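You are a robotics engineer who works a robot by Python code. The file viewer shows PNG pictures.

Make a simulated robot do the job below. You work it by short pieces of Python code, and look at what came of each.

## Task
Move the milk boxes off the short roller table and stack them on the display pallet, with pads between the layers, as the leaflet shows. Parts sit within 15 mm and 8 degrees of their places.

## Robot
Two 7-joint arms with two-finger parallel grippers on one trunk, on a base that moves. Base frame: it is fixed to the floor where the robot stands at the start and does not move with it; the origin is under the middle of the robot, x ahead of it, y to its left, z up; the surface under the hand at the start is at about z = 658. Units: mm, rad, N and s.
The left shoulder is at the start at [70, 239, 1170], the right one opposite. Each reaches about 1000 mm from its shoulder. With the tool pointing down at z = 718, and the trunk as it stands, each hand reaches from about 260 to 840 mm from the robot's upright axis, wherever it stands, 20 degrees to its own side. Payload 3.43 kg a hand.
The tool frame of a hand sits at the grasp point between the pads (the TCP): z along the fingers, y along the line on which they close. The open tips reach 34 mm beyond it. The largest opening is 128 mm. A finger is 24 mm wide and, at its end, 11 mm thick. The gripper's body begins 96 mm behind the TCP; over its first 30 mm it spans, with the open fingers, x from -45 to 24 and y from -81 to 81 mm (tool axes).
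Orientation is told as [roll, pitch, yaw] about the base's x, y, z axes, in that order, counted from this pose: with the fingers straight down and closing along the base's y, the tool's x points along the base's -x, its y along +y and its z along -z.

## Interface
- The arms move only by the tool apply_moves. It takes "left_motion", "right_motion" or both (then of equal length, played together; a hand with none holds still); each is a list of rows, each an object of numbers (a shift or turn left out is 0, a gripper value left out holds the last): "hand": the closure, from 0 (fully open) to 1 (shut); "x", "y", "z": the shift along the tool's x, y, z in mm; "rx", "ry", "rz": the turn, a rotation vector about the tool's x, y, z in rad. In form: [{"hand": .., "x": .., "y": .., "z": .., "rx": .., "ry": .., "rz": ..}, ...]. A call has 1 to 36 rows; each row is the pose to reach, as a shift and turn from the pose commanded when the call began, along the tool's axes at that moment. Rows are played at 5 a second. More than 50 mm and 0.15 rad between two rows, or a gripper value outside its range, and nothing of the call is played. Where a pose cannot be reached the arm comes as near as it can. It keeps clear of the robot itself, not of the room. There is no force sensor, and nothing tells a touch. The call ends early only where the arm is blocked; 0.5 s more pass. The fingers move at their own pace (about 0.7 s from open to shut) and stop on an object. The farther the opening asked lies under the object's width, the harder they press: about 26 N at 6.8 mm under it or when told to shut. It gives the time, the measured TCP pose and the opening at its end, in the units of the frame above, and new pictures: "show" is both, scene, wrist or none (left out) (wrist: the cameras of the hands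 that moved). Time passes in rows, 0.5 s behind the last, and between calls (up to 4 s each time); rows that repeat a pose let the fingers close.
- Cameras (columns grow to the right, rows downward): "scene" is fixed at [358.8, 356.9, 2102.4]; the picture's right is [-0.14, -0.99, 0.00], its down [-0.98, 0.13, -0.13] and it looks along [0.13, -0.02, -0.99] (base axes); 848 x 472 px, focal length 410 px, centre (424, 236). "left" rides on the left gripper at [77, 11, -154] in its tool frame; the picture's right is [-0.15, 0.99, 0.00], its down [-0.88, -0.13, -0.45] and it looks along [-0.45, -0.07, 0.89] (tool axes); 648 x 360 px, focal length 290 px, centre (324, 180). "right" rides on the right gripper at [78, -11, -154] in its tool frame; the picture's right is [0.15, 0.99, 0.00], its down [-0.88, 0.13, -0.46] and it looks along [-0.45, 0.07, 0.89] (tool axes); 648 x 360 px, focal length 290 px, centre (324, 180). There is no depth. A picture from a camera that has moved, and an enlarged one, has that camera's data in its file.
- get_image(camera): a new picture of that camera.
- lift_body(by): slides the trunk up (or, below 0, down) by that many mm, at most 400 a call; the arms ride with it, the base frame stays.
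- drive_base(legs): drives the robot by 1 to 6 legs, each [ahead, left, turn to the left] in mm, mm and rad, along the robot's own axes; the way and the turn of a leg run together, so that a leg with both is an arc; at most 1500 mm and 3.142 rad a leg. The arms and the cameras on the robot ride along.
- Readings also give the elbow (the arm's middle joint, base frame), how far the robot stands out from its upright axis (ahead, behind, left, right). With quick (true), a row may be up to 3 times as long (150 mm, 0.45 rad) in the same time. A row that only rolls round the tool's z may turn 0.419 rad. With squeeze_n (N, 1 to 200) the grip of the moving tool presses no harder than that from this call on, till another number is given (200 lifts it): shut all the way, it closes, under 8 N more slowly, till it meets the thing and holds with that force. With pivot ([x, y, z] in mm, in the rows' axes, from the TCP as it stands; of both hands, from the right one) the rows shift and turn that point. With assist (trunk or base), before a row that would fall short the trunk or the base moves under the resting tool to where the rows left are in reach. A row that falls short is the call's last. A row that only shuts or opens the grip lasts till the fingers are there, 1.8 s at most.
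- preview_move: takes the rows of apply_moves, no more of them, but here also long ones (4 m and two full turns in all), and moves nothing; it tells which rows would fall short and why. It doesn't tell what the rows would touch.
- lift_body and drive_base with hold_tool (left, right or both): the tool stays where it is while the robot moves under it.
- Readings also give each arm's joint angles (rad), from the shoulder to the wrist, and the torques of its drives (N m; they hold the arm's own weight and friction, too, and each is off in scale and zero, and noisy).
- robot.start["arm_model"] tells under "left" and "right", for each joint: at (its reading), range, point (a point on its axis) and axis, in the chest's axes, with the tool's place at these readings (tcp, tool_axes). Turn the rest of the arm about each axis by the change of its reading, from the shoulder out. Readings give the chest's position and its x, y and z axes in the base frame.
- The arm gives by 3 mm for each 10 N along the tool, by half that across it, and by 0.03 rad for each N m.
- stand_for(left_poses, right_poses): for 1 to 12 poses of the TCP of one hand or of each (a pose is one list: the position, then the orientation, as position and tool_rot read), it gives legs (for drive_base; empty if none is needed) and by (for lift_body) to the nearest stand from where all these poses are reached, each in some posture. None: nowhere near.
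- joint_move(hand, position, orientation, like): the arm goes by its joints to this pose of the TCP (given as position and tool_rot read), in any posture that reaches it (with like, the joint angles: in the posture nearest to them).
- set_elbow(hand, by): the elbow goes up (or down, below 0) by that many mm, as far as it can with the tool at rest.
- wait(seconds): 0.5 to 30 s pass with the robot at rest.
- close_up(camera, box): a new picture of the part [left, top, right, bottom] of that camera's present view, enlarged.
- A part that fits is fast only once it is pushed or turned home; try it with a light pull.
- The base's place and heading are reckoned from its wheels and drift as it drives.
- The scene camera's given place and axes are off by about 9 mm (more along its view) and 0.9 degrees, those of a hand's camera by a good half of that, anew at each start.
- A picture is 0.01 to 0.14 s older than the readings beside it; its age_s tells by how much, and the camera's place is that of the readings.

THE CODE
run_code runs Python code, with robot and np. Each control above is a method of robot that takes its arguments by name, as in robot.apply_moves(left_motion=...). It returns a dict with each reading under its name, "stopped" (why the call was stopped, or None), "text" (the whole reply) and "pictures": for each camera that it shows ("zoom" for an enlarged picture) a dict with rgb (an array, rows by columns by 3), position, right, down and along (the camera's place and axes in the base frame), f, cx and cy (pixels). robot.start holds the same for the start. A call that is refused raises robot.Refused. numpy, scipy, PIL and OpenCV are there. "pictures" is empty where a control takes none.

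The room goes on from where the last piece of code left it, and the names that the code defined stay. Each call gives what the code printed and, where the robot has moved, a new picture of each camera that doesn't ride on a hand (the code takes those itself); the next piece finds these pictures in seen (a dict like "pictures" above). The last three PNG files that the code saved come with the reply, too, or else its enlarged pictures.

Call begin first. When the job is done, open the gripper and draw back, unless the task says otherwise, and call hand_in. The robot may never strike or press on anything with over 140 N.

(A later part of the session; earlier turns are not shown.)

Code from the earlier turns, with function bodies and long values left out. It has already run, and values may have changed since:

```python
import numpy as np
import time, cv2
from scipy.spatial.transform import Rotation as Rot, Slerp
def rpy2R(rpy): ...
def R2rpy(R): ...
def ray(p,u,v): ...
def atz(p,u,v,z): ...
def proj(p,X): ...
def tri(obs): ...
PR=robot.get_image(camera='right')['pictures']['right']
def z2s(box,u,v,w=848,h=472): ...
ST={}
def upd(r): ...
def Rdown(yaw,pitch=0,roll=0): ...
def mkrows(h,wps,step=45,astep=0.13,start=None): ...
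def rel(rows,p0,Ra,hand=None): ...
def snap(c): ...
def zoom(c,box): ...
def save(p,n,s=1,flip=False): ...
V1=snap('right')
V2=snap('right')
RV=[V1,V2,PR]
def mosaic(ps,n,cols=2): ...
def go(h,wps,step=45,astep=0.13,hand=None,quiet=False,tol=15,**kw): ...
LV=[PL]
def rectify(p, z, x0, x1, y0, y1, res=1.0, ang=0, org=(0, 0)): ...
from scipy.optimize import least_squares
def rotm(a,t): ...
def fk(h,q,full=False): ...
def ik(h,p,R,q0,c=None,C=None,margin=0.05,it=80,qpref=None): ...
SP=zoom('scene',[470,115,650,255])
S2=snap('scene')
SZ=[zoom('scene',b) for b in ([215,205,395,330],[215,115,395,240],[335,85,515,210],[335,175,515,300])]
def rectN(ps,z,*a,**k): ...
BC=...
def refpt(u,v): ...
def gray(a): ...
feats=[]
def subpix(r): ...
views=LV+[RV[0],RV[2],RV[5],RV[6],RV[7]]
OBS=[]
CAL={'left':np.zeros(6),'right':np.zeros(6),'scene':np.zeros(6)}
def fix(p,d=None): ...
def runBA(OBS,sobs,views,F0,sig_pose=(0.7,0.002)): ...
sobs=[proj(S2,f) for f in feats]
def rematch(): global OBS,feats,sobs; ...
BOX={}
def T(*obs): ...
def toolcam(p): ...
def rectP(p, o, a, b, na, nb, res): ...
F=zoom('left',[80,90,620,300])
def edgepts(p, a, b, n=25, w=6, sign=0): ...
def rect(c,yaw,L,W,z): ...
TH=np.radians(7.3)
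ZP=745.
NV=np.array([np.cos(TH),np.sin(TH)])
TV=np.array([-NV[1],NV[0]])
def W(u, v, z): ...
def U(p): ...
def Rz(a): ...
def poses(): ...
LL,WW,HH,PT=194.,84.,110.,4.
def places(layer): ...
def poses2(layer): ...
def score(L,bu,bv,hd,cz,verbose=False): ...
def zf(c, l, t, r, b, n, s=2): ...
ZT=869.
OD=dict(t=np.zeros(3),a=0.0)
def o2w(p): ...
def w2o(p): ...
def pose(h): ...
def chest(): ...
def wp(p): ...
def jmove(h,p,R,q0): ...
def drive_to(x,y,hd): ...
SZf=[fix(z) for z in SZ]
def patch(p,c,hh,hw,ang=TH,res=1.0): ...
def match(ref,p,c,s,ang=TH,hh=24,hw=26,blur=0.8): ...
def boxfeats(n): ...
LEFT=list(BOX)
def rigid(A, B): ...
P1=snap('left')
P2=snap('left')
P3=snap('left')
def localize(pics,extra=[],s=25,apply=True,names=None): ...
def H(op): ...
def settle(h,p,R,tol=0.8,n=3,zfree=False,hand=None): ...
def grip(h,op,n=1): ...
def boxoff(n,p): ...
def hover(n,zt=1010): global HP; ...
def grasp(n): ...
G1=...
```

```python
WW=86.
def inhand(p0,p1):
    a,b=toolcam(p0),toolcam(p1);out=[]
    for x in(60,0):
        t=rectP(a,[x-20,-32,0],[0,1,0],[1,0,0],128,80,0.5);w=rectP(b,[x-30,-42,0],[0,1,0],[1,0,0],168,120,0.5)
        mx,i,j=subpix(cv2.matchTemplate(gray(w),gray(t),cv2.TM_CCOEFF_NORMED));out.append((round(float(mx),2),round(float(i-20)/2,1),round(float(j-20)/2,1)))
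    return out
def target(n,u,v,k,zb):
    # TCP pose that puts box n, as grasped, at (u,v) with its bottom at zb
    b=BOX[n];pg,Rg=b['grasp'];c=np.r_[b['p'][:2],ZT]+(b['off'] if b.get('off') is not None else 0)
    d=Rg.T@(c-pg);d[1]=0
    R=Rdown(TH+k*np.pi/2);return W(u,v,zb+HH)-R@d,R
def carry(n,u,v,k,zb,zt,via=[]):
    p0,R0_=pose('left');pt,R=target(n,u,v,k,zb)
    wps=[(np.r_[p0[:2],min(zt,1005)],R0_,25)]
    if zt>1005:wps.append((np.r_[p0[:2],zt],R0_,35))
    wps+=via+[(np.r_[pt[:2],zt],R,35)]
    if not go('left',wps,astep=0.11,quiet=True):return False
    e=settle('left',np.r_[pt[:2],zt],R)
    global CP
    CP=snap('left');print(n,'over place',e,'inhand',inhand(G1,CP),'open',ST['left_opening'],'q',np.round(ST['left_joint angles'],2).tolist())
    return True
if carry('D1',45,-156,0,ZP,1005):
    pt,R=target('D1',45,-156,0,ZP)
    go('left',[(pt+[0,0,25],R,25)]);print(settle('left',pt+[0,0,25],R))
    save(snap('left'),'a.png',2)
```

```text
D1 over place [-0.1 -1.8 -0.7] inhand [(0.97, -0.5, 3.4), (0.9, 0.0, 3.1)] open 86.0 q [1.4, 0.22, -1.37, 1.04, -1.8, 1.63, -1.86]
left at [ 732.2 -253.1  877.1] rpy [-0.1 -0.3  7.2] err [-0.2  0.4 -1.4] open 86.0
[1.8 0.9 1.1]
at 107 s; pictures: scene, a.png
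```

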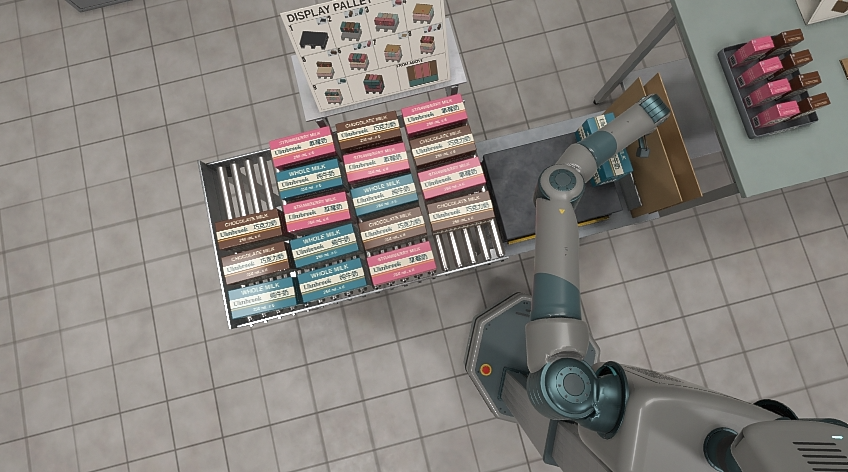

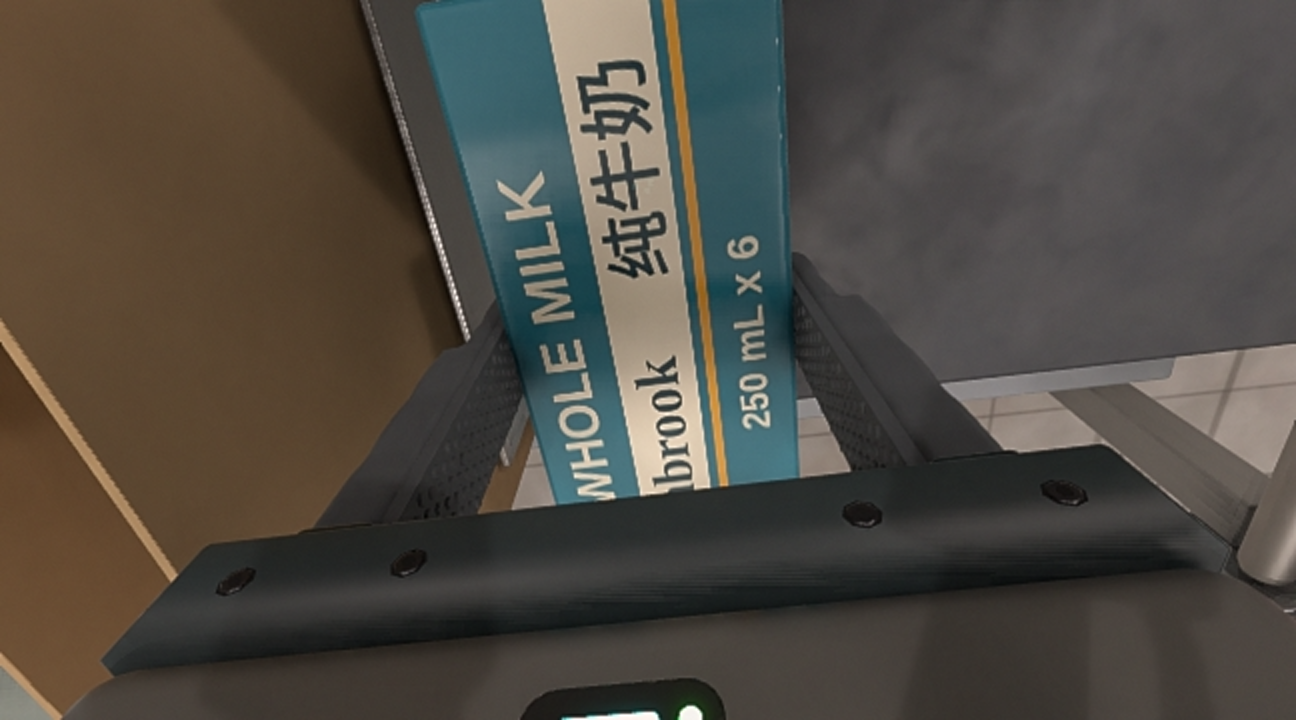

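```python
CT={}
for h,p in(('left',LV[1]),('right',V1)):
    q=toolcam(p);CT[h]={k:q[k] for k in('position','right','down','along')}
def toolcam(p):
    q=dict(p);q.update(CT[p['cam']]);return q
print(inhand(G1,CP))
def nudge(h,d,n=1):
    p,R=pose(h);dd=R.T@np.array(d,float)
    upd(robot.apply_moves(**{h+'_motion':[dict(x=float(dd[0]*(i+1)/n),y=float(dd[1]*(i+1)/n),z=float(dd[2]*(i+1)/n)) for i in range(n)]}))
    return pose(h)[0]-p
go('left',[(pt+[0,0,10],R,8)]);
for i in range(7):
    d=nudge('left',[0,0,-2.5]);print(d,pose('left')[0]-pt,ST['left_joint torques'])
    if i>2 and d[2]>-1.0:break
```

```text
[(0.98, 0.1, 0.1), (0.91, 0.1, 0.0)]
left at [ 732.3 -253.1  866.8] rpy [ 0.  -0.2  7.2] err [-0.1  0.4  3.3] open 86.0
[-0.1  0.   0. ] [-0.2  0.4 13.3] [35.37, -1.84, 7.18, 3.9, 0.5, 0.05, -0.03]
[0. 0. 0.] [-0.2  0.4 13.3] [30.55, -4.13, 6.84, 2.73, 0.73, -0.19, 0.26]
[-0.  -0.1  0. ] [-0.2  0.3 13.3] [27.21, -2.0, 6.33, 4.09, 0.85, -0.89, -0.05]
[-0.  -0.1  0. ] [-0.2  0.2 13.3] [23.18, -3.9, 2.81, 1.64, 0.46, 0.27, 0.18]
at 110 s; pictures: scene
```

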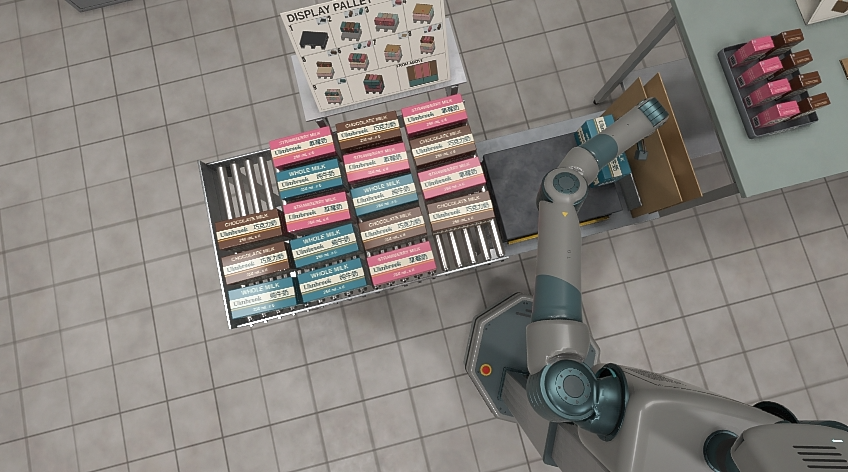

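```python
print(nudge('left',[0,0,9],2),ST['left_joint torques'])
print(grip('left',92,3),pose('left')[0]-pt)
p,R=pose('left');go('left',[(p+[0,0,45],R,15),(p+[0,0,140],R)])
Q1=snap('left')
go('left',[(W(-20,-40,1010),Rdown(TH))])
Q2=snap('left')
go('left',[(np.r_[BOX['D2']['p'][:2],1020],Rdown(TH+np.pi/2))])
LEFT.remove('D1')
Q3=zoom('scene',[470,105,650,255]);save(Q3,'b.png',1.5)
mosaic([cv2.resize(q['rgb'],None,fx=2,fy=2,interpolation=cv2.INTER_CUBIC) for q in(Q1,Q2)],'a.png',1)
```

```text
[-2.2 -1.  -0.2] [34.31, -1.77, 7.63, 3.5, 0.71, 0.13, 0.05]
92.3 [-1.9  0.3  8.6]
left at [ 733.9 -255.2 1005.5] rpy [ 0.1 -0.4  7.2] err [ 3.4 -2.   3.4] open 92.3
left at [ 653.7 -144.3 1007.9] rpy [ 0.  -0.3  7.2] err [-0.9  2.2 -2.1] open 92.3
left at [ 585.1  227.8 1018.2] rpy [ 0.2  0.3 97.4] err [-3.3  1.2 -1.8] open 92.3
at 119 s; pictures: scene, b.png, a.png
```

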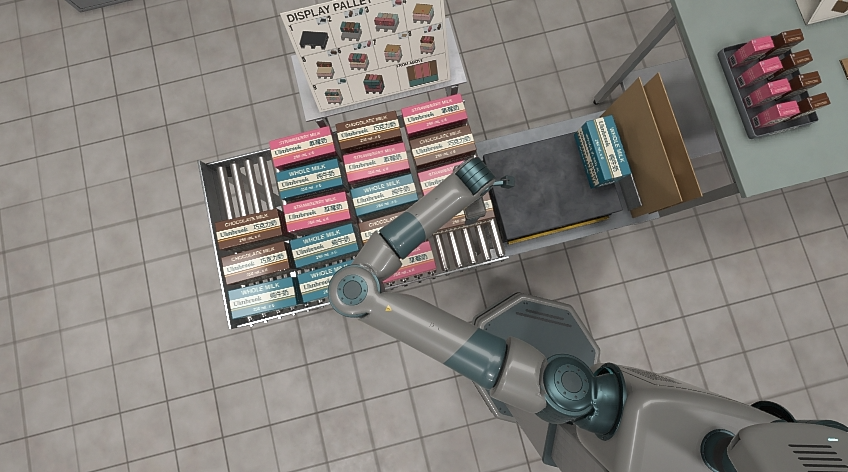

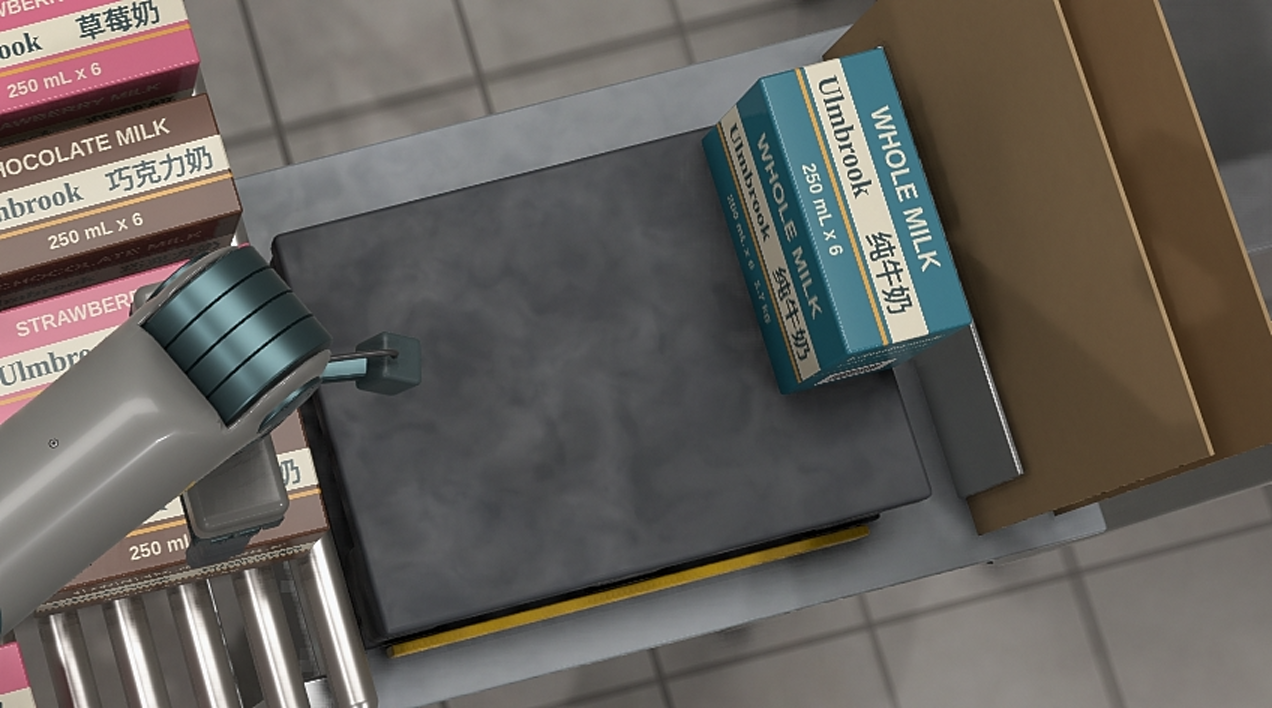

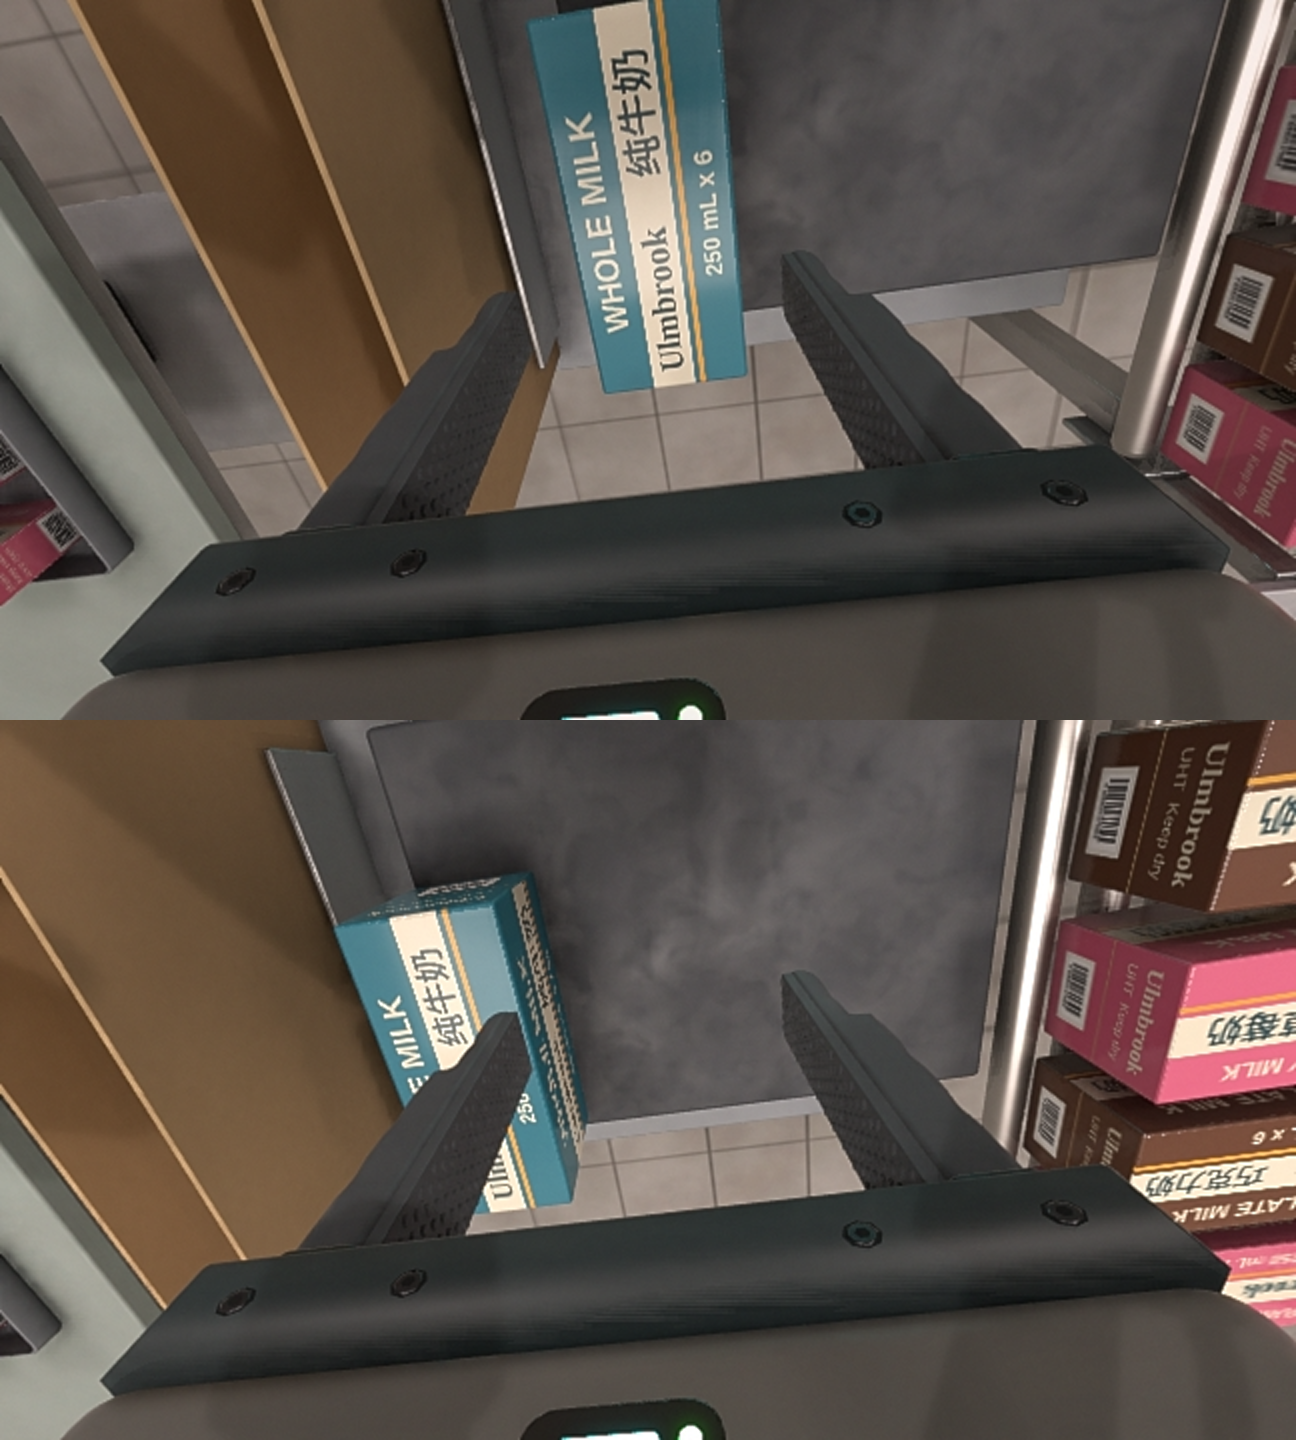

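```python
def T2(*obs):
    X,e=tri([(wp(p),u/s,v/s) for p,s,u,v in obs]);print(U(X),round(X[2],1),e);return X
T2((Q3,1.5,847,352),(Q1,2,720,-12+0),(Q2,2,495,180)) if False else None
T2((Q3,1.5,847,352),(Q2,2,495,180))
T2((Q3,1.5,971,322),(Q1,2,529,20),(Q2,2,337,207))
T2((Q3,1.5,761,79),(Q1,2,747,375),(Q2,2,535,485))
T2((Q3,1.5,882,47),(Q1,2,603,393))
print('bottom');T2((Q3,1.5,782,393),(Q2,2,535,153))
for uv in[(782,393),(702,141)]:
    print([ (z,U(atz(wp(Q3),uv[0]/1.5,uv[1]/1.5,z))) for z in(745,759)])
for uv in[(847,352),(971,322),(761,79),(882,47)]: print(U(atz(wp(Q3),uv[0]/1.5,uv[1]/1.5,868.3)))
```

```text
[ -55.2 -110.3] 875.4 [array([0.4, 1.2]), array([0.4, 1.2])]
[ -54.6 -195.9] 869.9 [array([-0.5,  0.6]), array([0.3, 0.4]), array([-0.8,  0.2])]
[ 133.1 -121. ] 875.8 [array([10.2,  0.6]), array([-5.4,  0.3]), array([11.8,  0.2])]
[ 139.9 -200.2] 865.6 [array([-0.3,  0.7]), array([-0.2,  0.5])]
bottom
[ -54.3 -110. ] 768.9 [array([0., 0.]), array([0., 0.])]
[(745, array([ -50.9, -120.9])), (759, array([ -52.9, -114.5]))]
[(745, array([ 142.6, -121. ])), (759, array([ 138.6, -114.7]))]
[ -52.9 -113.7]
[ -53.9 -197.5]
[ 138.6 -115.3]
[ 139.6 -199.2]
at 119 s; pictures: none, as the robot has not moved
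```

```python
T2((Q3,1.5,931,496),(Q2,2,368,11))
T2((Q3,1.5,272,235),(Q2,2,978,357),(Q1,2,1161,257))
def hp(im):
    g=gray(im);return cv2.GaussianBlur(g,(0,0),2)-cv2.GaussianBlur(g,(0,0),14)
VS=[('V1',fix(V1)),('V2',fix(V2)),('R3',fix(RV[3])),('R5',fix(RV[5])),('R6',fix(RV[6])),('R7',fix(RV[7])),('PR',fix(PR)),('L4',fix(LV[4])),('L6',fix(LV[6])),('Q1',wp(Q1)),('Q2',wp(Q2))]
SPf=fix(SP)
for u,v in[(-70,90),(60,90),(-70,0),(50,10),(-90,-110)]:
    c=W(u,v,752);t=hp(patch(SPf,c,70,70)[0])[25:-25,25:-25];obs=[(SPf,*proj(SPf,c))];nm=[]
    for k,p in VS:
        w,m=rectify(p,752,-70.5,70,-70.5,70,1.0,TH,c[:2])
        if not m[20:-20,20:-20].all():continue
        mx,a,b=subpix(cv2.matchTemplate(hp(w),t,cv2.TM_CCOEFF_NORMED))
        if mx>0.6: obs.append((p,*proj(p,c+Rz(TH)@np.array([-(a-25),-(b-25),0]))));nm.append((k,round(mx,2),round(25-a,1),round(25-b,1)))
    if len(obs)>1:
        X,e=tri(obs);print(u,v,U(X),X[2],[(a,float(b),float(c_),float(d)) for a,b,c_,d in nm],np.abs(e).max())
```

```text
[-148.9 -195.2] 753.7 [array([-0.5, -0.1]), array([-0.4, -0.2])]
[150.1 201. ] 755.2 [array([ 0.5, -0.2]), array([ 1.1, -0.4]), array([-1.1,  0.3])]
-70 90 [-70.9  90.2] 753.864604990796 [('V1', 0.98, 0.30000001192092896, 0.6000000238418579), ('V2', 0.92, -1.100000023841858, 1.0), ('R6', 0.99, -2.0, 1.0), ('R7', 0.96, -2.0, -0.8999999761581421), ('L4', 0.64, 0.5, -1.7999999523162842), ('L6', 0.64, -1.100000023841858, -1.7000000476837158)] 1.2
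60 90 [58.8 90.9] 755.7711600951412 [('V1', 0.89, 0.30000001192092896, 1.0), ('V2', 0.73, -0.800000011920929, 1.2000000476837158), ('R3', 0.76, 0.4000000059604645, 4.0), ('R7', 0.94, -2.0999999046325684, -0.6000000238418579), ('PR', 0.93, -0.5, 0.8999999761581421), ('L4', 0.93, 2.0, -2.0999999046325684), ('L6', 0.93, 1.2999999523162842, -2.0999999046325684), ('Q1', 0.88, -0.800000011920929, 4.300000190734863)] 1.3
-70 0 [-71.4   0.9] 754.795287734204 [('V1', 0.96, 0.10000000149011612, 0.5), ('V2', 0.92, -1.100000023841858, 0.800000011920929), ('R3', 0.94, 0.20000000298023224, 3.299999952316284), ('R6', 0.96, -2.0999999046325684, 1.0), ('R7', 0.94, -2.299999952316284, -1.2000000476837158)] 1.0
50 10 [48.9 11.5] 755.7541889122747 [('V1', 0.92, 0.6000000238418579, 1.2999999523162842), ('V2', 0.89, -0.5, 1.100000023841858), ('R3', 0.85, 0.8999999761581421, 4.099999904632568), ('R7', 0.95, -1.899999976158142, -0.800000011920929), ('PR', 0.9, -0.800000011920929, 1.0), ('L4', 0.67, 2.9000000953674316, -1.600000023841858), ('Q1', 0.88, -0.5, 4.599999904632568)] 1.7
-90 -110 [ -90.7 -108.5] 754.2917304551246 [('V1', 0.86, 0.4000000059604645, 0.6000000238418579), ('V2', 0.84, -0.20000000298023224, 1.2000000476837158), ('R3', 0.81, 0.6000000238418579, 2.799999952316284), ('R6', 0.85, -1.7000000476837158, 0.699999988079071)] 0.9
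at 119 s; pictures: none, as the robot has not moved
```

```python
FR=zoom('right',[80,90,620,300]);FL=F
ims=[]
for p in(FL,FR):
    q=toolcam(p);im=np.clip(p['rgb']*1.3,0,255).astype(np.uint8);im=cv2.resize(im,None,fx=2,fy=2,interpolation=cv2.INTER_CUBIC)
    for y in(-64,64):
        for x in(-12,12):
            for z in (34,0,-40):
                uv=proj(q,[x,y,z])*2;cv2.circle(im,(int(uv[0]),int(uv[1])),2,(255,0,0),-1)
            print(p['cam'],x,y,proj(q,[x,y,34])*2)
    ims.append(im)
mosaic(ims,'a.png',1)
```

```text
left -12 -64 [395.7 320.5]
left 12 -64 [373.7 248.9]
left -12 64 [811.7 264.3]
left 12 64 [811.5 186.4]
right -12 -64 [343.7 286.7]
right 12 -64 [341.8 205.5]
right -12 64 [783.3 341. ]
right 12 64 [806.2 266.2]
at 119 s; pictures: a.png
```

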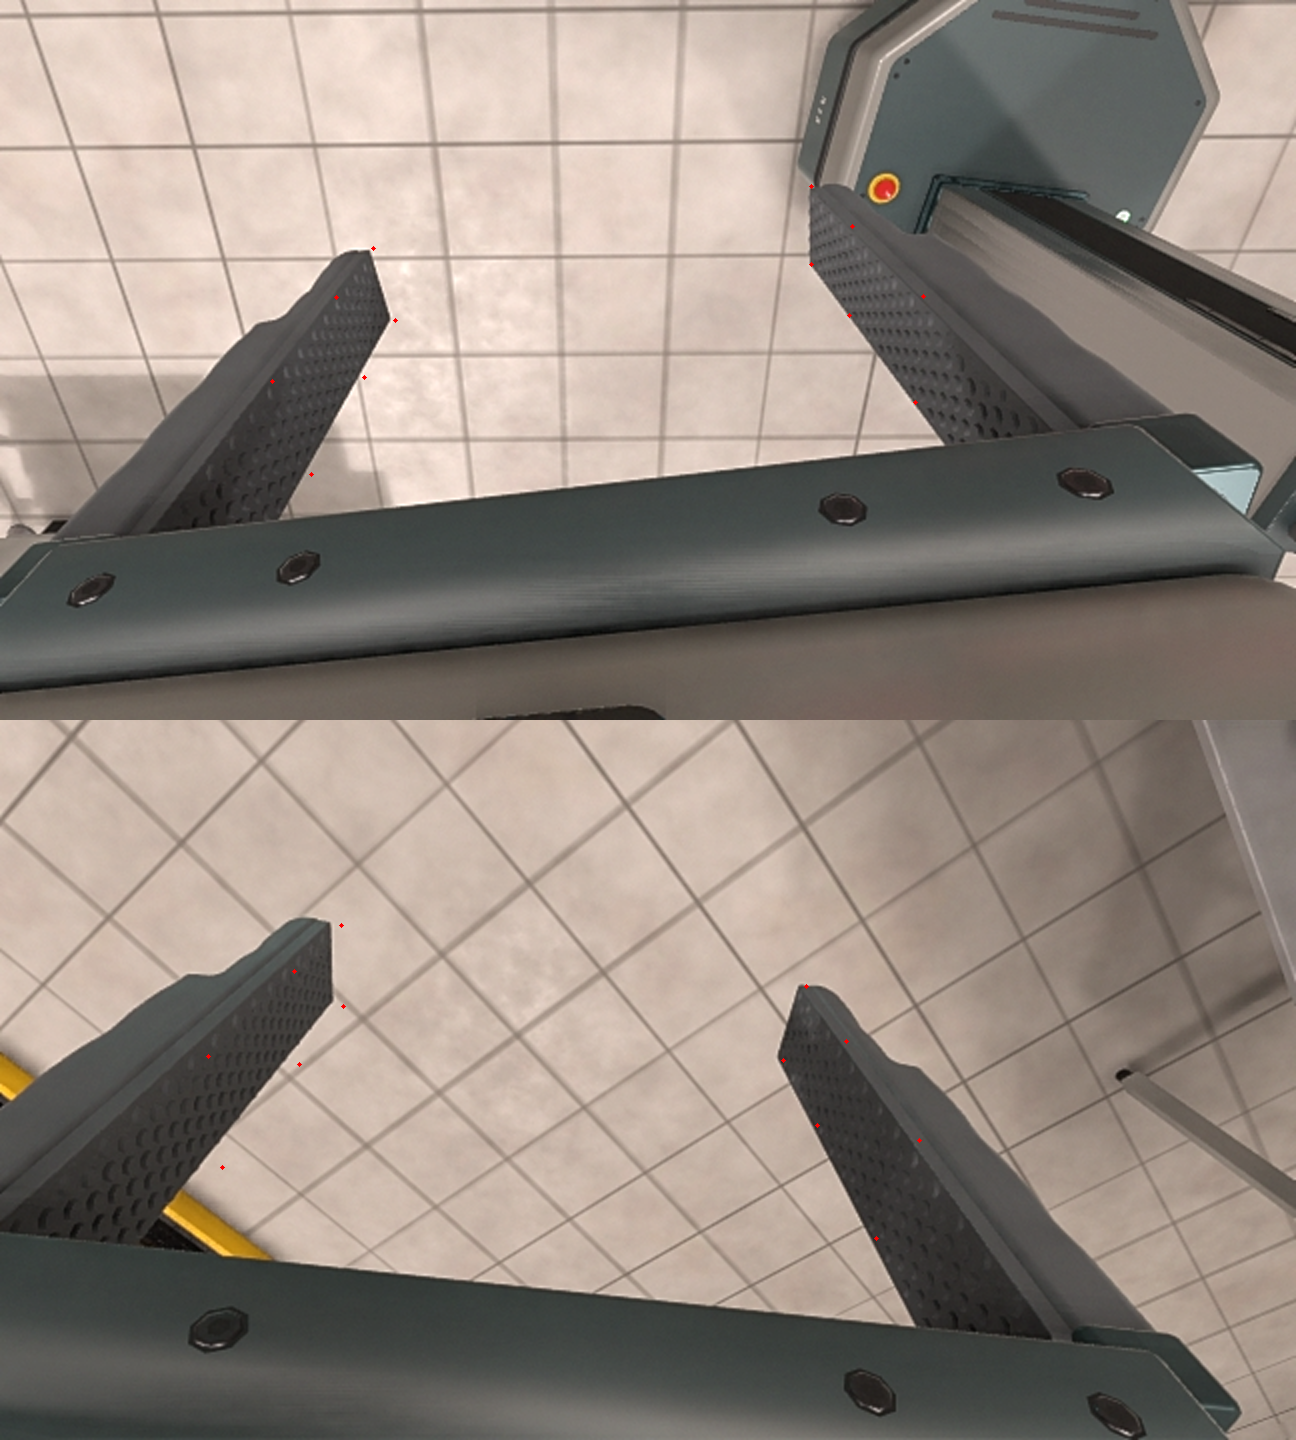

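```python
import copy
CAL0=copy.deepcopy(CAL)
allv=views+[RV[1],RV[3]]
OB2=list(OBS);F2=list(feats);so2=list(sobs)
for u,v in[(-80,120),(0,120),(80,120),(-80,40),(0,40),(80,40),(-80,-40),(0,-40),(80,-40),(-80,-120),(0,-120),(80,-120)]:
    c=W(u,v,755);t=hp(patch(SPf,c,62,62)[0])[20:-20,20:-20];fi=len(F2);n=0
    for vi,p0 in enumerate(allv):
        p=fix(p0);w,m=rectify(p,755,-62.5,62,-62.5,62,1.0,TH,c[:2])
        if not m[14:-14,14:-14].all():continue
        mx,a,b=subpix(cv2.matchTemplate(hp(w),t,cv2.TM_CCOEFF_NORMED))
        if mx>0.88 and abs(a-20)<7 and abs(b-20)<7: OB2.append((vi,fi,proj(p,c+Rz(TH)@np.array([-(a-20),-(b-20),0]))));n+=1
    F2.append(c);so2.append(proj(fix(S2),c));print(n,end=' ')
FING={'left':(FL,[((12,-64,34),(369,250)),((-12,-64,34),(390,320)),((12,64,34),(811,187)),((-12,64,34),(811,264))]),'right':(FR,[((12,-64,34),(330,202)),((-12,-64,34),(333,280)),((12,64,34),(800,267)),((-12,64,34),(778,337))])}
NOM={}
for h,p in(('left',LV[1]),('right',V1)):
    pp,R=p['tcp'];q=dict(FING[h][0]);q['position']=R.T@(p['position']-pp)
    for k in('right','down','along'):q[k]=R.T@p[k]
    NOM[h]=q
def runBA2(OBS,sobs,views,F0,sig_pose=(1.0,0.002)):
    ids=sorted(set(o[1] for o in OBS));ix={f:i for i,f in enumerate(ids)};nv=len(views)
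    x0=np.r_[CAL['left'],CAL['right'],CAL['scene'],np.zeros(6*nv),np.array([F0[f] for f in ids]).ravel()]
    byv={}
    for vi,fi,uv in OBS: byv.setdefault(vi,[]).append((ix[fi],uv))
    suv=np.array([sobs[f] for f in ids]);top=np.array([f<54 for f in ids])
    def res(x):
        c={'left':x[:6],'right':x[6:12],'scene':x[12:18]};dv=x[18:18+6*nv].reshape(nv,6);X=x[18+6*nv:].reshape(-1,3);r=[]
        for vi,l in byv.items():
            p=fix(views[vi],c[views[vi]['cam']]+dv[vi]);r.append(((proj(p,X[[a for a,_ in l]])-np.array([b for _,b in l]))/0.2).ravel())
        r.append(((proj(fix(S2,c['scene']),X)-suv)/0.05).ravel())
        r.append(x[:12]/np.tile([3,3,4,.006,.006,.006],2));r.append(x[12:18]/np.array([6,6,12,.01,.01,.01]))
        r.append((dv/np.array([sig_pose[0]]*3+[sig_pose[1]]*3)).ravel())
        r.append((X[top,2]-X[top,2].mean())/0.5);r.append((X[~top,2]-X[~top,2].mean())/0.5)
        for h in FING: r.append(((proj(fix(NOM[h],c[h]),np.array([a for a,_ in FING[h][1]],float))-np.array([b for _,b in FING[h][1]])/2)/0.8).ravel())
        return np.concatenate(r)
    s=least_squares(res,x0,loss='soft_l1',x_scale='jac',max_nfev=60);x=s.x;n=2*len(OBS)
    print('rms',np.sqrt(np.mean(s.fun[:n]**2))*0.2,'finger',s.fun[-16:]*0.8)
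    C={'left':x[:6].copy(),'right':x[6:12].copy(),'scene':x[12:18].copy()}
    for k in C: print(k,C[k][:3],np.round(np.degrees(C[k][3:]),2).tolist())
    dv=x[18:18+6*nv].reshape(nv,6);print('view dev',dv[:,:3].std(),np.degrees(dv[:,3:].std()))
    X=x[18+6*nv:].reshape(-1,3);print('top',X[top,2].mean(),'pallet',X[~top,2].mean())
    return C
C2=runBA2(OB2,so2,allv,F2)
```

```text
4 6 6 4 4 4 0 3 3 2 3 3 rms 0.053470599670064504 finger [ 0.3 -0.5  0.9  0.6 -0.2 -0.2 -0.1  0.6  0.5 -0.1  0.2  2.   0.2 -1.5 -0.2  1.3]
left [-0.5  2.8 -3. ] [-0.0, -0.14, -0.17]
right [ 7.4 -0.6 10.6] [0.05, -0.2, 0.29]
scene [ 1.7 -7.9  8.2] [-0.27, -0.73, -0.7]
view dev 0.6314932519568066 0.05225379345304934
top 868.3121765201391 pallet 754.3044635010615
at 119 s; pictures: none, as the robot has not moved
```

```python
CAL.update(C2);ZT=868.3;ZP=754.5;HH=113.0
SZf=[fix(z) for z in SZ];Sf=fix(S2);SPf=fix(SP)
for h,p in(('left',LV[1]),('right',V1)):
    q=fix(p);pp,R=p['tcp'];CT[h]=dict(position=R.T@(q['position']-pp),**{k:R.T@q[k] for k in('right','down','along')})
for n,(c,cs) in BC.items():
    P=np.array([atz(Sf,*proj(S2,refpt(*x)),ZT) for x in cs]);old=BOX[n]['p'];BOX[n]['p']=P.mean(0)
    a=(P[0]+P[3]-P[1]-P[2])/2;BOX[n]['yaw']=np.arctan2(a[1],a[0])-np.pi/2
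print('shift of boxes',BOX[n]['p']-old)
cs=np.array([atz(SPf,u/1.5,v/1.5,ZP) for u,v in[(245,202),(820,60),(954,484),(368,632)]]);print([U(c) for c in cs],U(cs.mean(0)))
a=cs[0]+cs[3]-cs[1]-cs[2];b=cs[0]+cs[1]-cs[2]-cs[3];print(np.degrees(np.arctan2(a[1],a[0]))-90,np.degrees(np.arctan2(b[1],b[0])))
PC=cs.mean(0)[:2];print(PC)
localize([P1,P2,P3],names=list(BOX))
# label templates, in a box's own frame
def boxtpl(n):
    b=BOX[n]
    for r_ in SZf:
        t,ok=patch(r_,np.r_[b['p'][:2],ZT],40,94,b['yaw'])
        if ok:return gray(t)
TPL={n:boxtpl(n) for n in BOX}
def findbox(q,n,u,v,k,z,s=22):
    # k=1: crosswise, label as on the table; k=0: lengthwise. Gives u, v, turn (deg), score
    best=(-1,)
    for da in np.arange(-5,5.1,0.5):
        ang=TH+(k-1)*np.pi/2+np.radians(da);c=W(u,v,z)
        w,m=rectify(q,z,-40-s-0.5,40+s,-94-s-0.5,94+s,1.0,ang,c[:2])
        mx,a,b=subpix(cv2.matchTemplate(gray(w),TPL[n],cv2.TM_CCOEFF_NORMED))
        if mx>best[0]:best=(mx,U(c+Rz(ang)@np.array([s-a,s-b,0])),da)
    return best
PL_={'D1':(44,-153,0,1)}
def ztop(layer): return ZP+HH+(layer-1)*(HH+PT)
def check(names=None,pic=None,sv='b.png'):
    q=wp(pic if pic is not None else zoom('scene',[470,95,680,255]))
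    for n in (names or PL_):
        u,v,k,l=PL_[n];mx,uv,da=findbox(q,n,u,v,k,ztop(l));print('  ',n,BOX[n]['c'],'L',l,'at',uv,'off',uv-[u,v],'turn',da,'score',round(float(mx),2))
    if sv:save(q,sv,1.3)
check(pic=Q3,sv=None);check(pic=Q1,sv=None)
```

```text
shift of boxes [ 0.   1.3 -1.7]
[array([149.8, 203.9]), array([ 148.3, -195.8]), array([-150.2, -193.5]), array([-149.1,  203.3])] [-0.3  4.5]
7.110589478327839 7.140639115982192
[668.4 -99.9]
 n 10 shift [0.  1.4] deg 0.12 res 0.08 at [674.7 233. ]
 n 15 shift [0.8 0. ] deg -0.01 res 0.75 at [664.2 261.5]
 n 20 shift [1.9 1.3] deg -0.03 res 0.15 at [619.3 416.6]
 n 10 shift [-0.9  0.5] deg 0.12 res 0.08 at [674.7 233. ]
 n 15 shift [-0.1 -0.9] deg -0.02 res 0.74 at [664.2 261.5]
 n 20 shift [1.  0.4] deg -0.03 res 0.15 at [619.3 416.6]
   D1 W L 1 at [  44.  -158.2] off [ 0.  -5.2] turn -0.5 score 0.94
   D1 W L 1 at [  44.  -158.1] off [ 0.  -5.1] turn -0.5 score 0.88
at 119 s; pictures: none, as the robot has not moved
```

```python
TH=np.radians(7.15);NV=np.array([np.cos(TH),np.sin(TH)]);TV=np.array([-NV[1],NV[0]])
def uvz(d): return np.r_[d[:2]@NV,d[:2]@TV,d[2]]
def setdown(pt,R,op=93,start=None):
    # from above pt: down in stages, touch, release, rise
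    z0=pose('left')[0][2]-pt[2]
    if z0>55:
        go('left',[(pt+[0,0,85],R,20)],quiet=True) if z0>95 else None
        e=pose('left')[0]-pt
        if e[2]>90 or np.linalg.norm(e[:2])>4.5: print('off at 85',uvz(e));return False
        go('left',[(pt+[0,0,42],R,15)],quiet=True);e1=settle('left',pt+[0,0,42],R,tol=1.2,n=2)
        if e1[2]>4 or np.linalg.norm(e1[:2])>3: print('off at 42',uvz(e1));return False
    if z0>12:
        go('left',[(pt+[0,0,7],R,12)],quiet=True);e2=pose('left')[0]-pt
        if e2[2]>11: print('off at 7',uvz(e2));return False
    zs=[]
    for i in range(6):
        p=pose('left')[0];tz=p[2]-(4 if i==0 else 3)
        go('left',[(np.r_[pt[:2],tz] if i<2 else np.r_[p[:2],tz],R if i<2 else None)],quiet=True);p2=pose('left')[0];zs.append(round(p2[2]-pt[2],1))
        if p2[2]-tz>2.2 and p2[2]-pt[2]<4.5:break
    else: print('no touch',zs);return False
    e3=pose('left')[0]-pt
    grip('left',op,3);p,Rr=pose('left')
    go('left',[(np.r_[pt[:2]+e3[:2],pt[2]+15],Rr,8)],quiet=True);e4=pose('left')[0]-pt
    go('left',[(np.r_[pt[:2]+e3[:2],pt[2]+60],Rr,15)],quiet=True)
    print('set down: zs',[float(z) for z in zs],'at',uvz(e3),'after open',uvz(p-pt),'rising',uvz(e4),'open',ST['left_opening'])
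    return True
def regrip(u,v,k,zt,op=96,yaw=0):
    R=Rdown(TH+k*np.pi/2+np.radians(yaw));c=W(u,v,zt)
    go('left',[(c+[0,0,60],R,30)],hand=H(op),quiet=True);settle('left',c+[0,0,44],R)
    go('left',[(c+[0,0,22],R,10)],quiet=True);e=pose('left')[0]-c
    if e[2]>26:print('blocked',uvz(e));return None
    go('left',[(c,R,12)],quiet=True);settle('left',c,R,tol=1.2,n=1)
    grip('left',0);print('closed',grip('left',0));return pose('left')[0]-c
go('left',[(W(44,-158,1020),Rdown(TH))],quiet=True)
d=regrip(44,-158.1,0,ztop(1),op=100)
if d is not None:
    nudge('left',[0,0,7],2);pt=W(45,-155,ztop(1))+[0,0,d[2]];R=Rdown(TH)
    settle('left',pt+[0,0,7],R)
    if setdown(pt,R):
        go('left',[(W(44,-155,1020),R)],quiet=True)
        check(['D1'],pic=snap('left'),sv=None)
        hover('D2',1020);check()
```

```text
closed 86.0
set down: zs [4.0, 1.2, 0.7] at [-0.4 -1.1  0.7] after open [-0.4 -0.6 -1.5] rising [ 1.3 -1.4 14.1] open 92.9
   D1 W L 1 at [  46.4 -155.4] off [ 2.4 -2.4] turn 0.0 score 0.82
D2 hover err [0.  0.5 0.3] open 96.1 seen offset (u,v) [(np.float64(0.7), np.float64(0.5)), (np.float64(0.7), np.float64(0.5)), (np.float64(0.6), np.float64(0.4))] q [0.97, 1.38, -1.26, 2.03, -1.8, 1.36, -0.46]
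   D1 W L 1 at [  46.2 -155. ] off [ 2.2 -2. ] turn 0.0 score 0.93
at 144 s; pictures: scene, b.png
```

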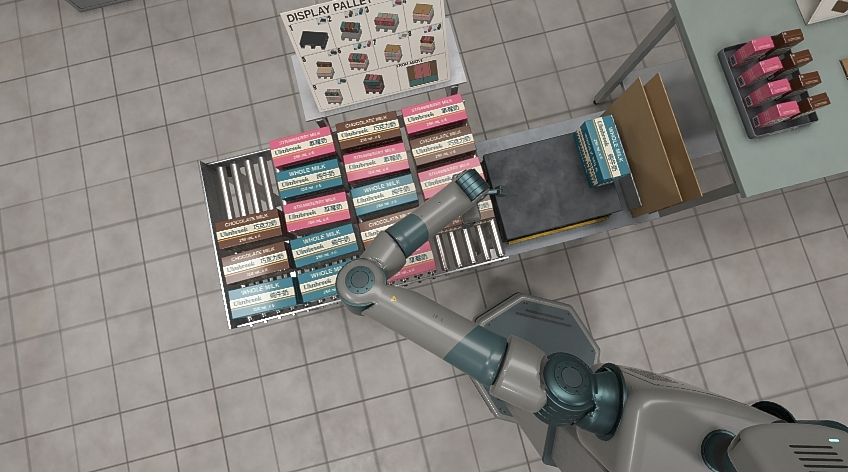

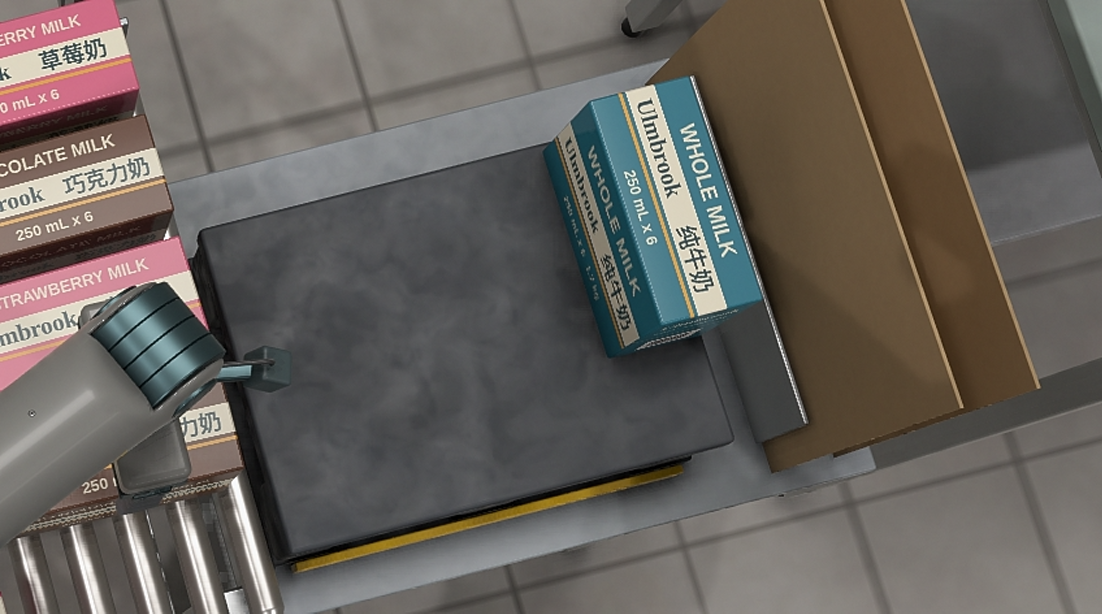

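```python
def transfer(n,u,v,k,layer,nom,zt=None,via=[],op=93,hovered=False):
    global G1
    zt=zt or max(1020,ztop(layer)+HH+25)
    if not hovered and not hover(n,1020):return False
    if not grasp(n):return False
    G1=snap('left');LEFT.remove(n)
    zb=ztop(layer)-HH
    if not carry(n,u,v,k,zb,zt,via):return False
    ih=inhand(G1,CP)
    if ST['left_opening']<80 or max(abs(ih[0][1]),abs(ih[1][1]))>2.5: print('box moved in hand');return False
    return finish(n,u,v,k,layer,nom,op)
def finish(n,u,v,k,layer,nom,op=93):
    pt,R=target(n,u,v,k,ztop(layer)-HH)
    if not setdown(pt,R,op):return False
    PL_[n]=(nom[0],nom[1],k,layer)
    go('left',[(pt+[0,0,130],R)],quiet=True)
    check([n],pic=snap('left'),sv=None)
    return True
if transfer('D2',45,-52,0,1,(44,-51),hovered=True):
    hover('C2',1020);check()
```

```text
D2 errs [1.4 0.5 2.1] [ 0.  -0.4 -2. ] [-1.6 -0.8  1.8] closed 85.9 tcp [-1.3 -1.6  2. ] rpy [-0.1  0.  95.7]
D2 over place [-0.2 -0.3 -0.4] inhand [(0.98, 0.0, 0.0), (0.94, 0.0, 0.0)] open 85.9 q [1.37, 0.49, -1.32, 1.41, -1.78, 1.69, -1.78]
set down: zs [4.2, -0.5, -1.8, -1.8] at [ 1.3 -0.6 -1.8] after open [ 0.7 -0.5 -5.3] rising [ 2.7  0.4 14.3] open 92.8
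   D2 C L 1 at [ 44.2 -51.7] off [ 0.2 -0.7] turn 0.0 score 0.86
C2 hover err [-0.9 -0.6 -1.3] open 95.7 seen offset (u,v) [(np.float64(-0.0), np.float64(-0.3)), (np.float64(-0.1), np.float64(-0.6)), (np.float64(-0.2), np.float64(-0.8))] q [0.94, 1.72, -1.41, 1.82, -1.6, 1.1, -0.96]
   D1 W L 1 at [  46.2 -155.1] off [ 2.2 -2.1] turn 0.0 score 0.93
   D2 C L 1 at [ 44.7 -50.9] off [0.7 0.1] turn 0.0 score 0.95
at 176 s; pictures: scene, b.png
```

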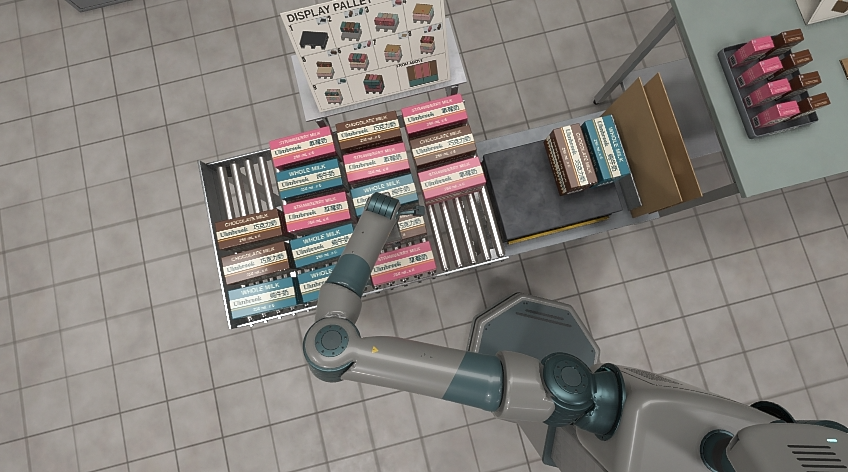

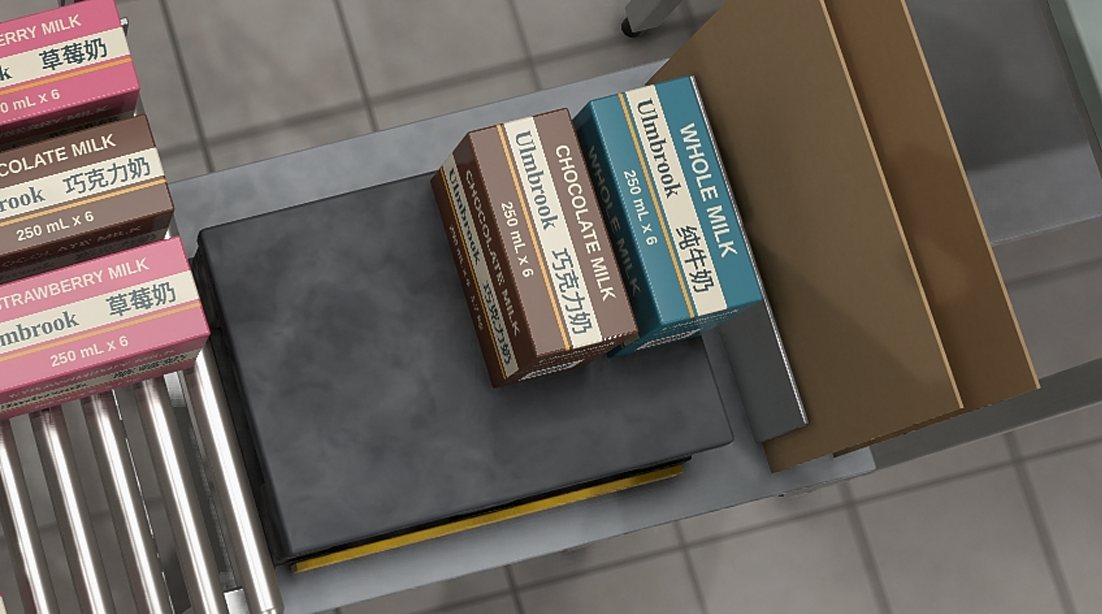

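```python
if transfer('C2',45.5,52,0,1,(44,51),hovered=True) and transfer('C3',45.5,155,0,1,(44,153)):
    hover('C1',1020);check()
```

```text
C2 errs [-0.4  0.9 -2. ] [ 0.   0.3 -0.2] [-1.3  1.   0.5] closed 85.7 tcp [-0.5  0.7  0.6] rpy [ 0.1 -0.  98.4]
C2 over place [ 0.4 -1.3 -0.7] inhand [(0.98, 0.0, 0.0), (0.89, 0.0, 0.0)] open 85.7 q [1.31, 0.72, -1.27, 1.61, -1.77, 1.7, -1.81]
set down: zs [4.3, 0.9, -1.8, -1.8] at [-0.9 -1.9 -1.8] after open [-1.2 -1.  -4.6] rising [-2.5 -1.5 13.3] open 93.0
   C2 C L 1 at [45.1 53. ] off [1.1 2. ] turn -0.5 score 0.82
C3 hover err [ 0.6 -0.5  0.6] open 96.0 seen offset (u,v) [(np.float64(-0.3), np.float64(0.3)), (np.float64(-0.4), np.float64(0.1)), (np.float64(-0.3), np.float64(-0.0))] q [0.91, 1.5, -1.22, 1.44, -1.57, 1.25, -1.15]
C3 errs [1.7 0.3 1. ] [ 0.3 -0.9 -0.2] [-0.1  1.7 -2.1] closed 85.7 tcp [-1.1  1.9 -1.9] rpy [ 0.1  0.2 97.6]
C3 over place [1.9 0.4 0.5] inhand [(0.97, 0.0, 0.0), (0.89, 0.0, 0.0)] open 85.7 q [1.27, 0.94, -1.23, 1.74, -1.73, 1.69, -1.91]
set down: zs [2.1, -0.3, -0.4] at [ 1.3 -0.3 -0.4] after open [ 1.7  0.1 -3.6] rising [ 0.4 -1.9 14.3] open 92.8
Traceback (most recent call last):
  File "code42", line 11, in transfer
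    return finish(n,u,v,k,layer,nom,op)
  File "code42", line 17, in finish
    check([n],pic=snap('left'),sv=None)
    ~~~~~^^^^^^^^^^^^^^^^^^^^^^^^^^^^^^
  File "code40", line 34, in check
    u,v,k,l=PL_[n];mx,uv,da=findbox(q,n,u,v,k,ztop(l));print('  ',n,BOX[n]['c'],'L',l,'at',uv,'off',uv-[u,v],'turn',da,'score',round(float(mx),2))
                            ~~~~~~~^^^^^^^^^^^^^^^^^^^
  File "code40", line 26, in findbox
    mx,a,b=subpix(cv2.matchTemplate(gray(w),TPL[n],cv2.TM_CCOEFF_NORMED))
                  ~~~~~~~~~~~~~~~~~^^^^^^^^^^^^^^^^^^^^^^^^^^^^^^^^^^^^^
cv2.error: OpenCV(4.12.0) /io/opencv/modules/imgproc/src/templmatch.cpp:1168: error: (-215:Assertion failed) (depth == CV_8U || depth == CV_32F) && type == _templ.type() && _img.dims() <= 2 in function 'matchTemplate'
at 230 s; pictures: scene
```

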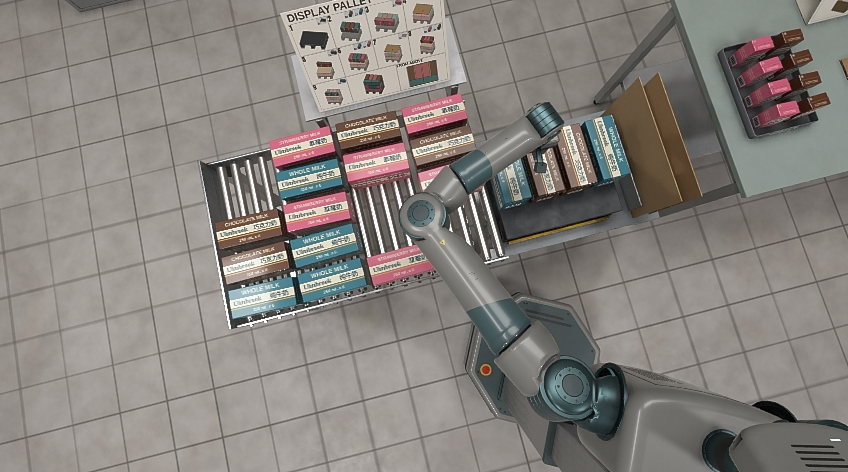

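```python
def boxtpl(n):
    b=BOX[n];return gray(rectN(SZf,ZT,-40.5,40,-94.5,94,1.0,b['yaw'],b['p'][:2]))
TPL={n:boxtpl(n) for n in BOX}
check(['C3'],pic=snap('left'),sv=None)
hover('C1',1020);check(sv=None)
if transfer('C1',-112.5,-100,1,1,(-99,-98.5),hovered=True):
    hover('D3',1020);check()
```

```text
C3 W L 1 at [ 49.9 157.9] off [5.9 4.9] turn -0.5 score 0.8
C1 hover err [ 0.4 -0.3  0.6] open 95.8 seen offset (u,v) [(np.float64(0.6), np.float64(1.3)), (np.float64(0.6), np.float64(1.6))] q [1.0, 1.91, -1.6, 2.11, -1.71, 0.98, -0.84]
   D1 W L 1 at [  46.2 -155. ] off [ 2.2 -2. ] turn 0.0 score 0.93
   D2 C L 1 at [ 44.7 -50.9] off [0.7 0.1] turn 0.0 score 0.95
   C2 C L 1 at [46.1 52. ] off [2.1 1. ] turn -0.5 score 0.94
   C3 W L 1 at [ 48.3 156.5] off [4.3 3.5] turn -0.5 score 0.88
C1 errs [-1.1 -0.4 -0.1] [ 1.  -0.4 -0.3] [ 0.7 -0.2  0.9] closed 86.1 tcp [1.  1.7 1.6] rpy [ 0.1  0.3 98. ]
C1 over place [-1.3 -0.3 -0.6] inhand [(0.96, 0.0, 0.0), (0.64, 0.0, -0.0)] open 86.1 q [1.34, 0.41, -1.36, 1.78, -1.76, 1.72, 0.24]
set down: zs [2.5, -0.4, -2.3, -2.3] at [-0.6 -2.3 -2.3] after open [-2.1 -0.7 -7.8] rising [-0.9 -4.6 17.2] open 92.9
   C1 S L 1 at [-115.  -102.1] off [-16.   -3.6] turn -0.5 score 0.88
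D3 hover err [-1.4 -0.1 -0.7] open 96.0 seen offset (u,v) [(np.float64(-0.7), np.float64(-0.4)), (np.float64(-0.6), np.float64(-0.5))] q [1.1, 1.24, -1.32, 1.66, -1.74, 1.38, -0.64]
   D1 W L 1 at [  46.2 -155.1] off [ 2.2 -2.1] turn 0.0 score 0.93
   D2 C L 1 at [ 44.7 -50.9] off [0.7 0.1] turn 0.0 score 0.95
   C2 C L 1 at [46.1 52. ] off [2.1 1. ] turn -0.5 score 0.94
   C3 W L 1 at [ 48.3 156.5] off [4.3 3.5] turn -0.5 score 0.85
   C1 S L 1 at [-114.6 -102. ] off [-15.6  -3.5] turn -0.5 score 0.81
at 266 s; pictures: scene, b.png
```

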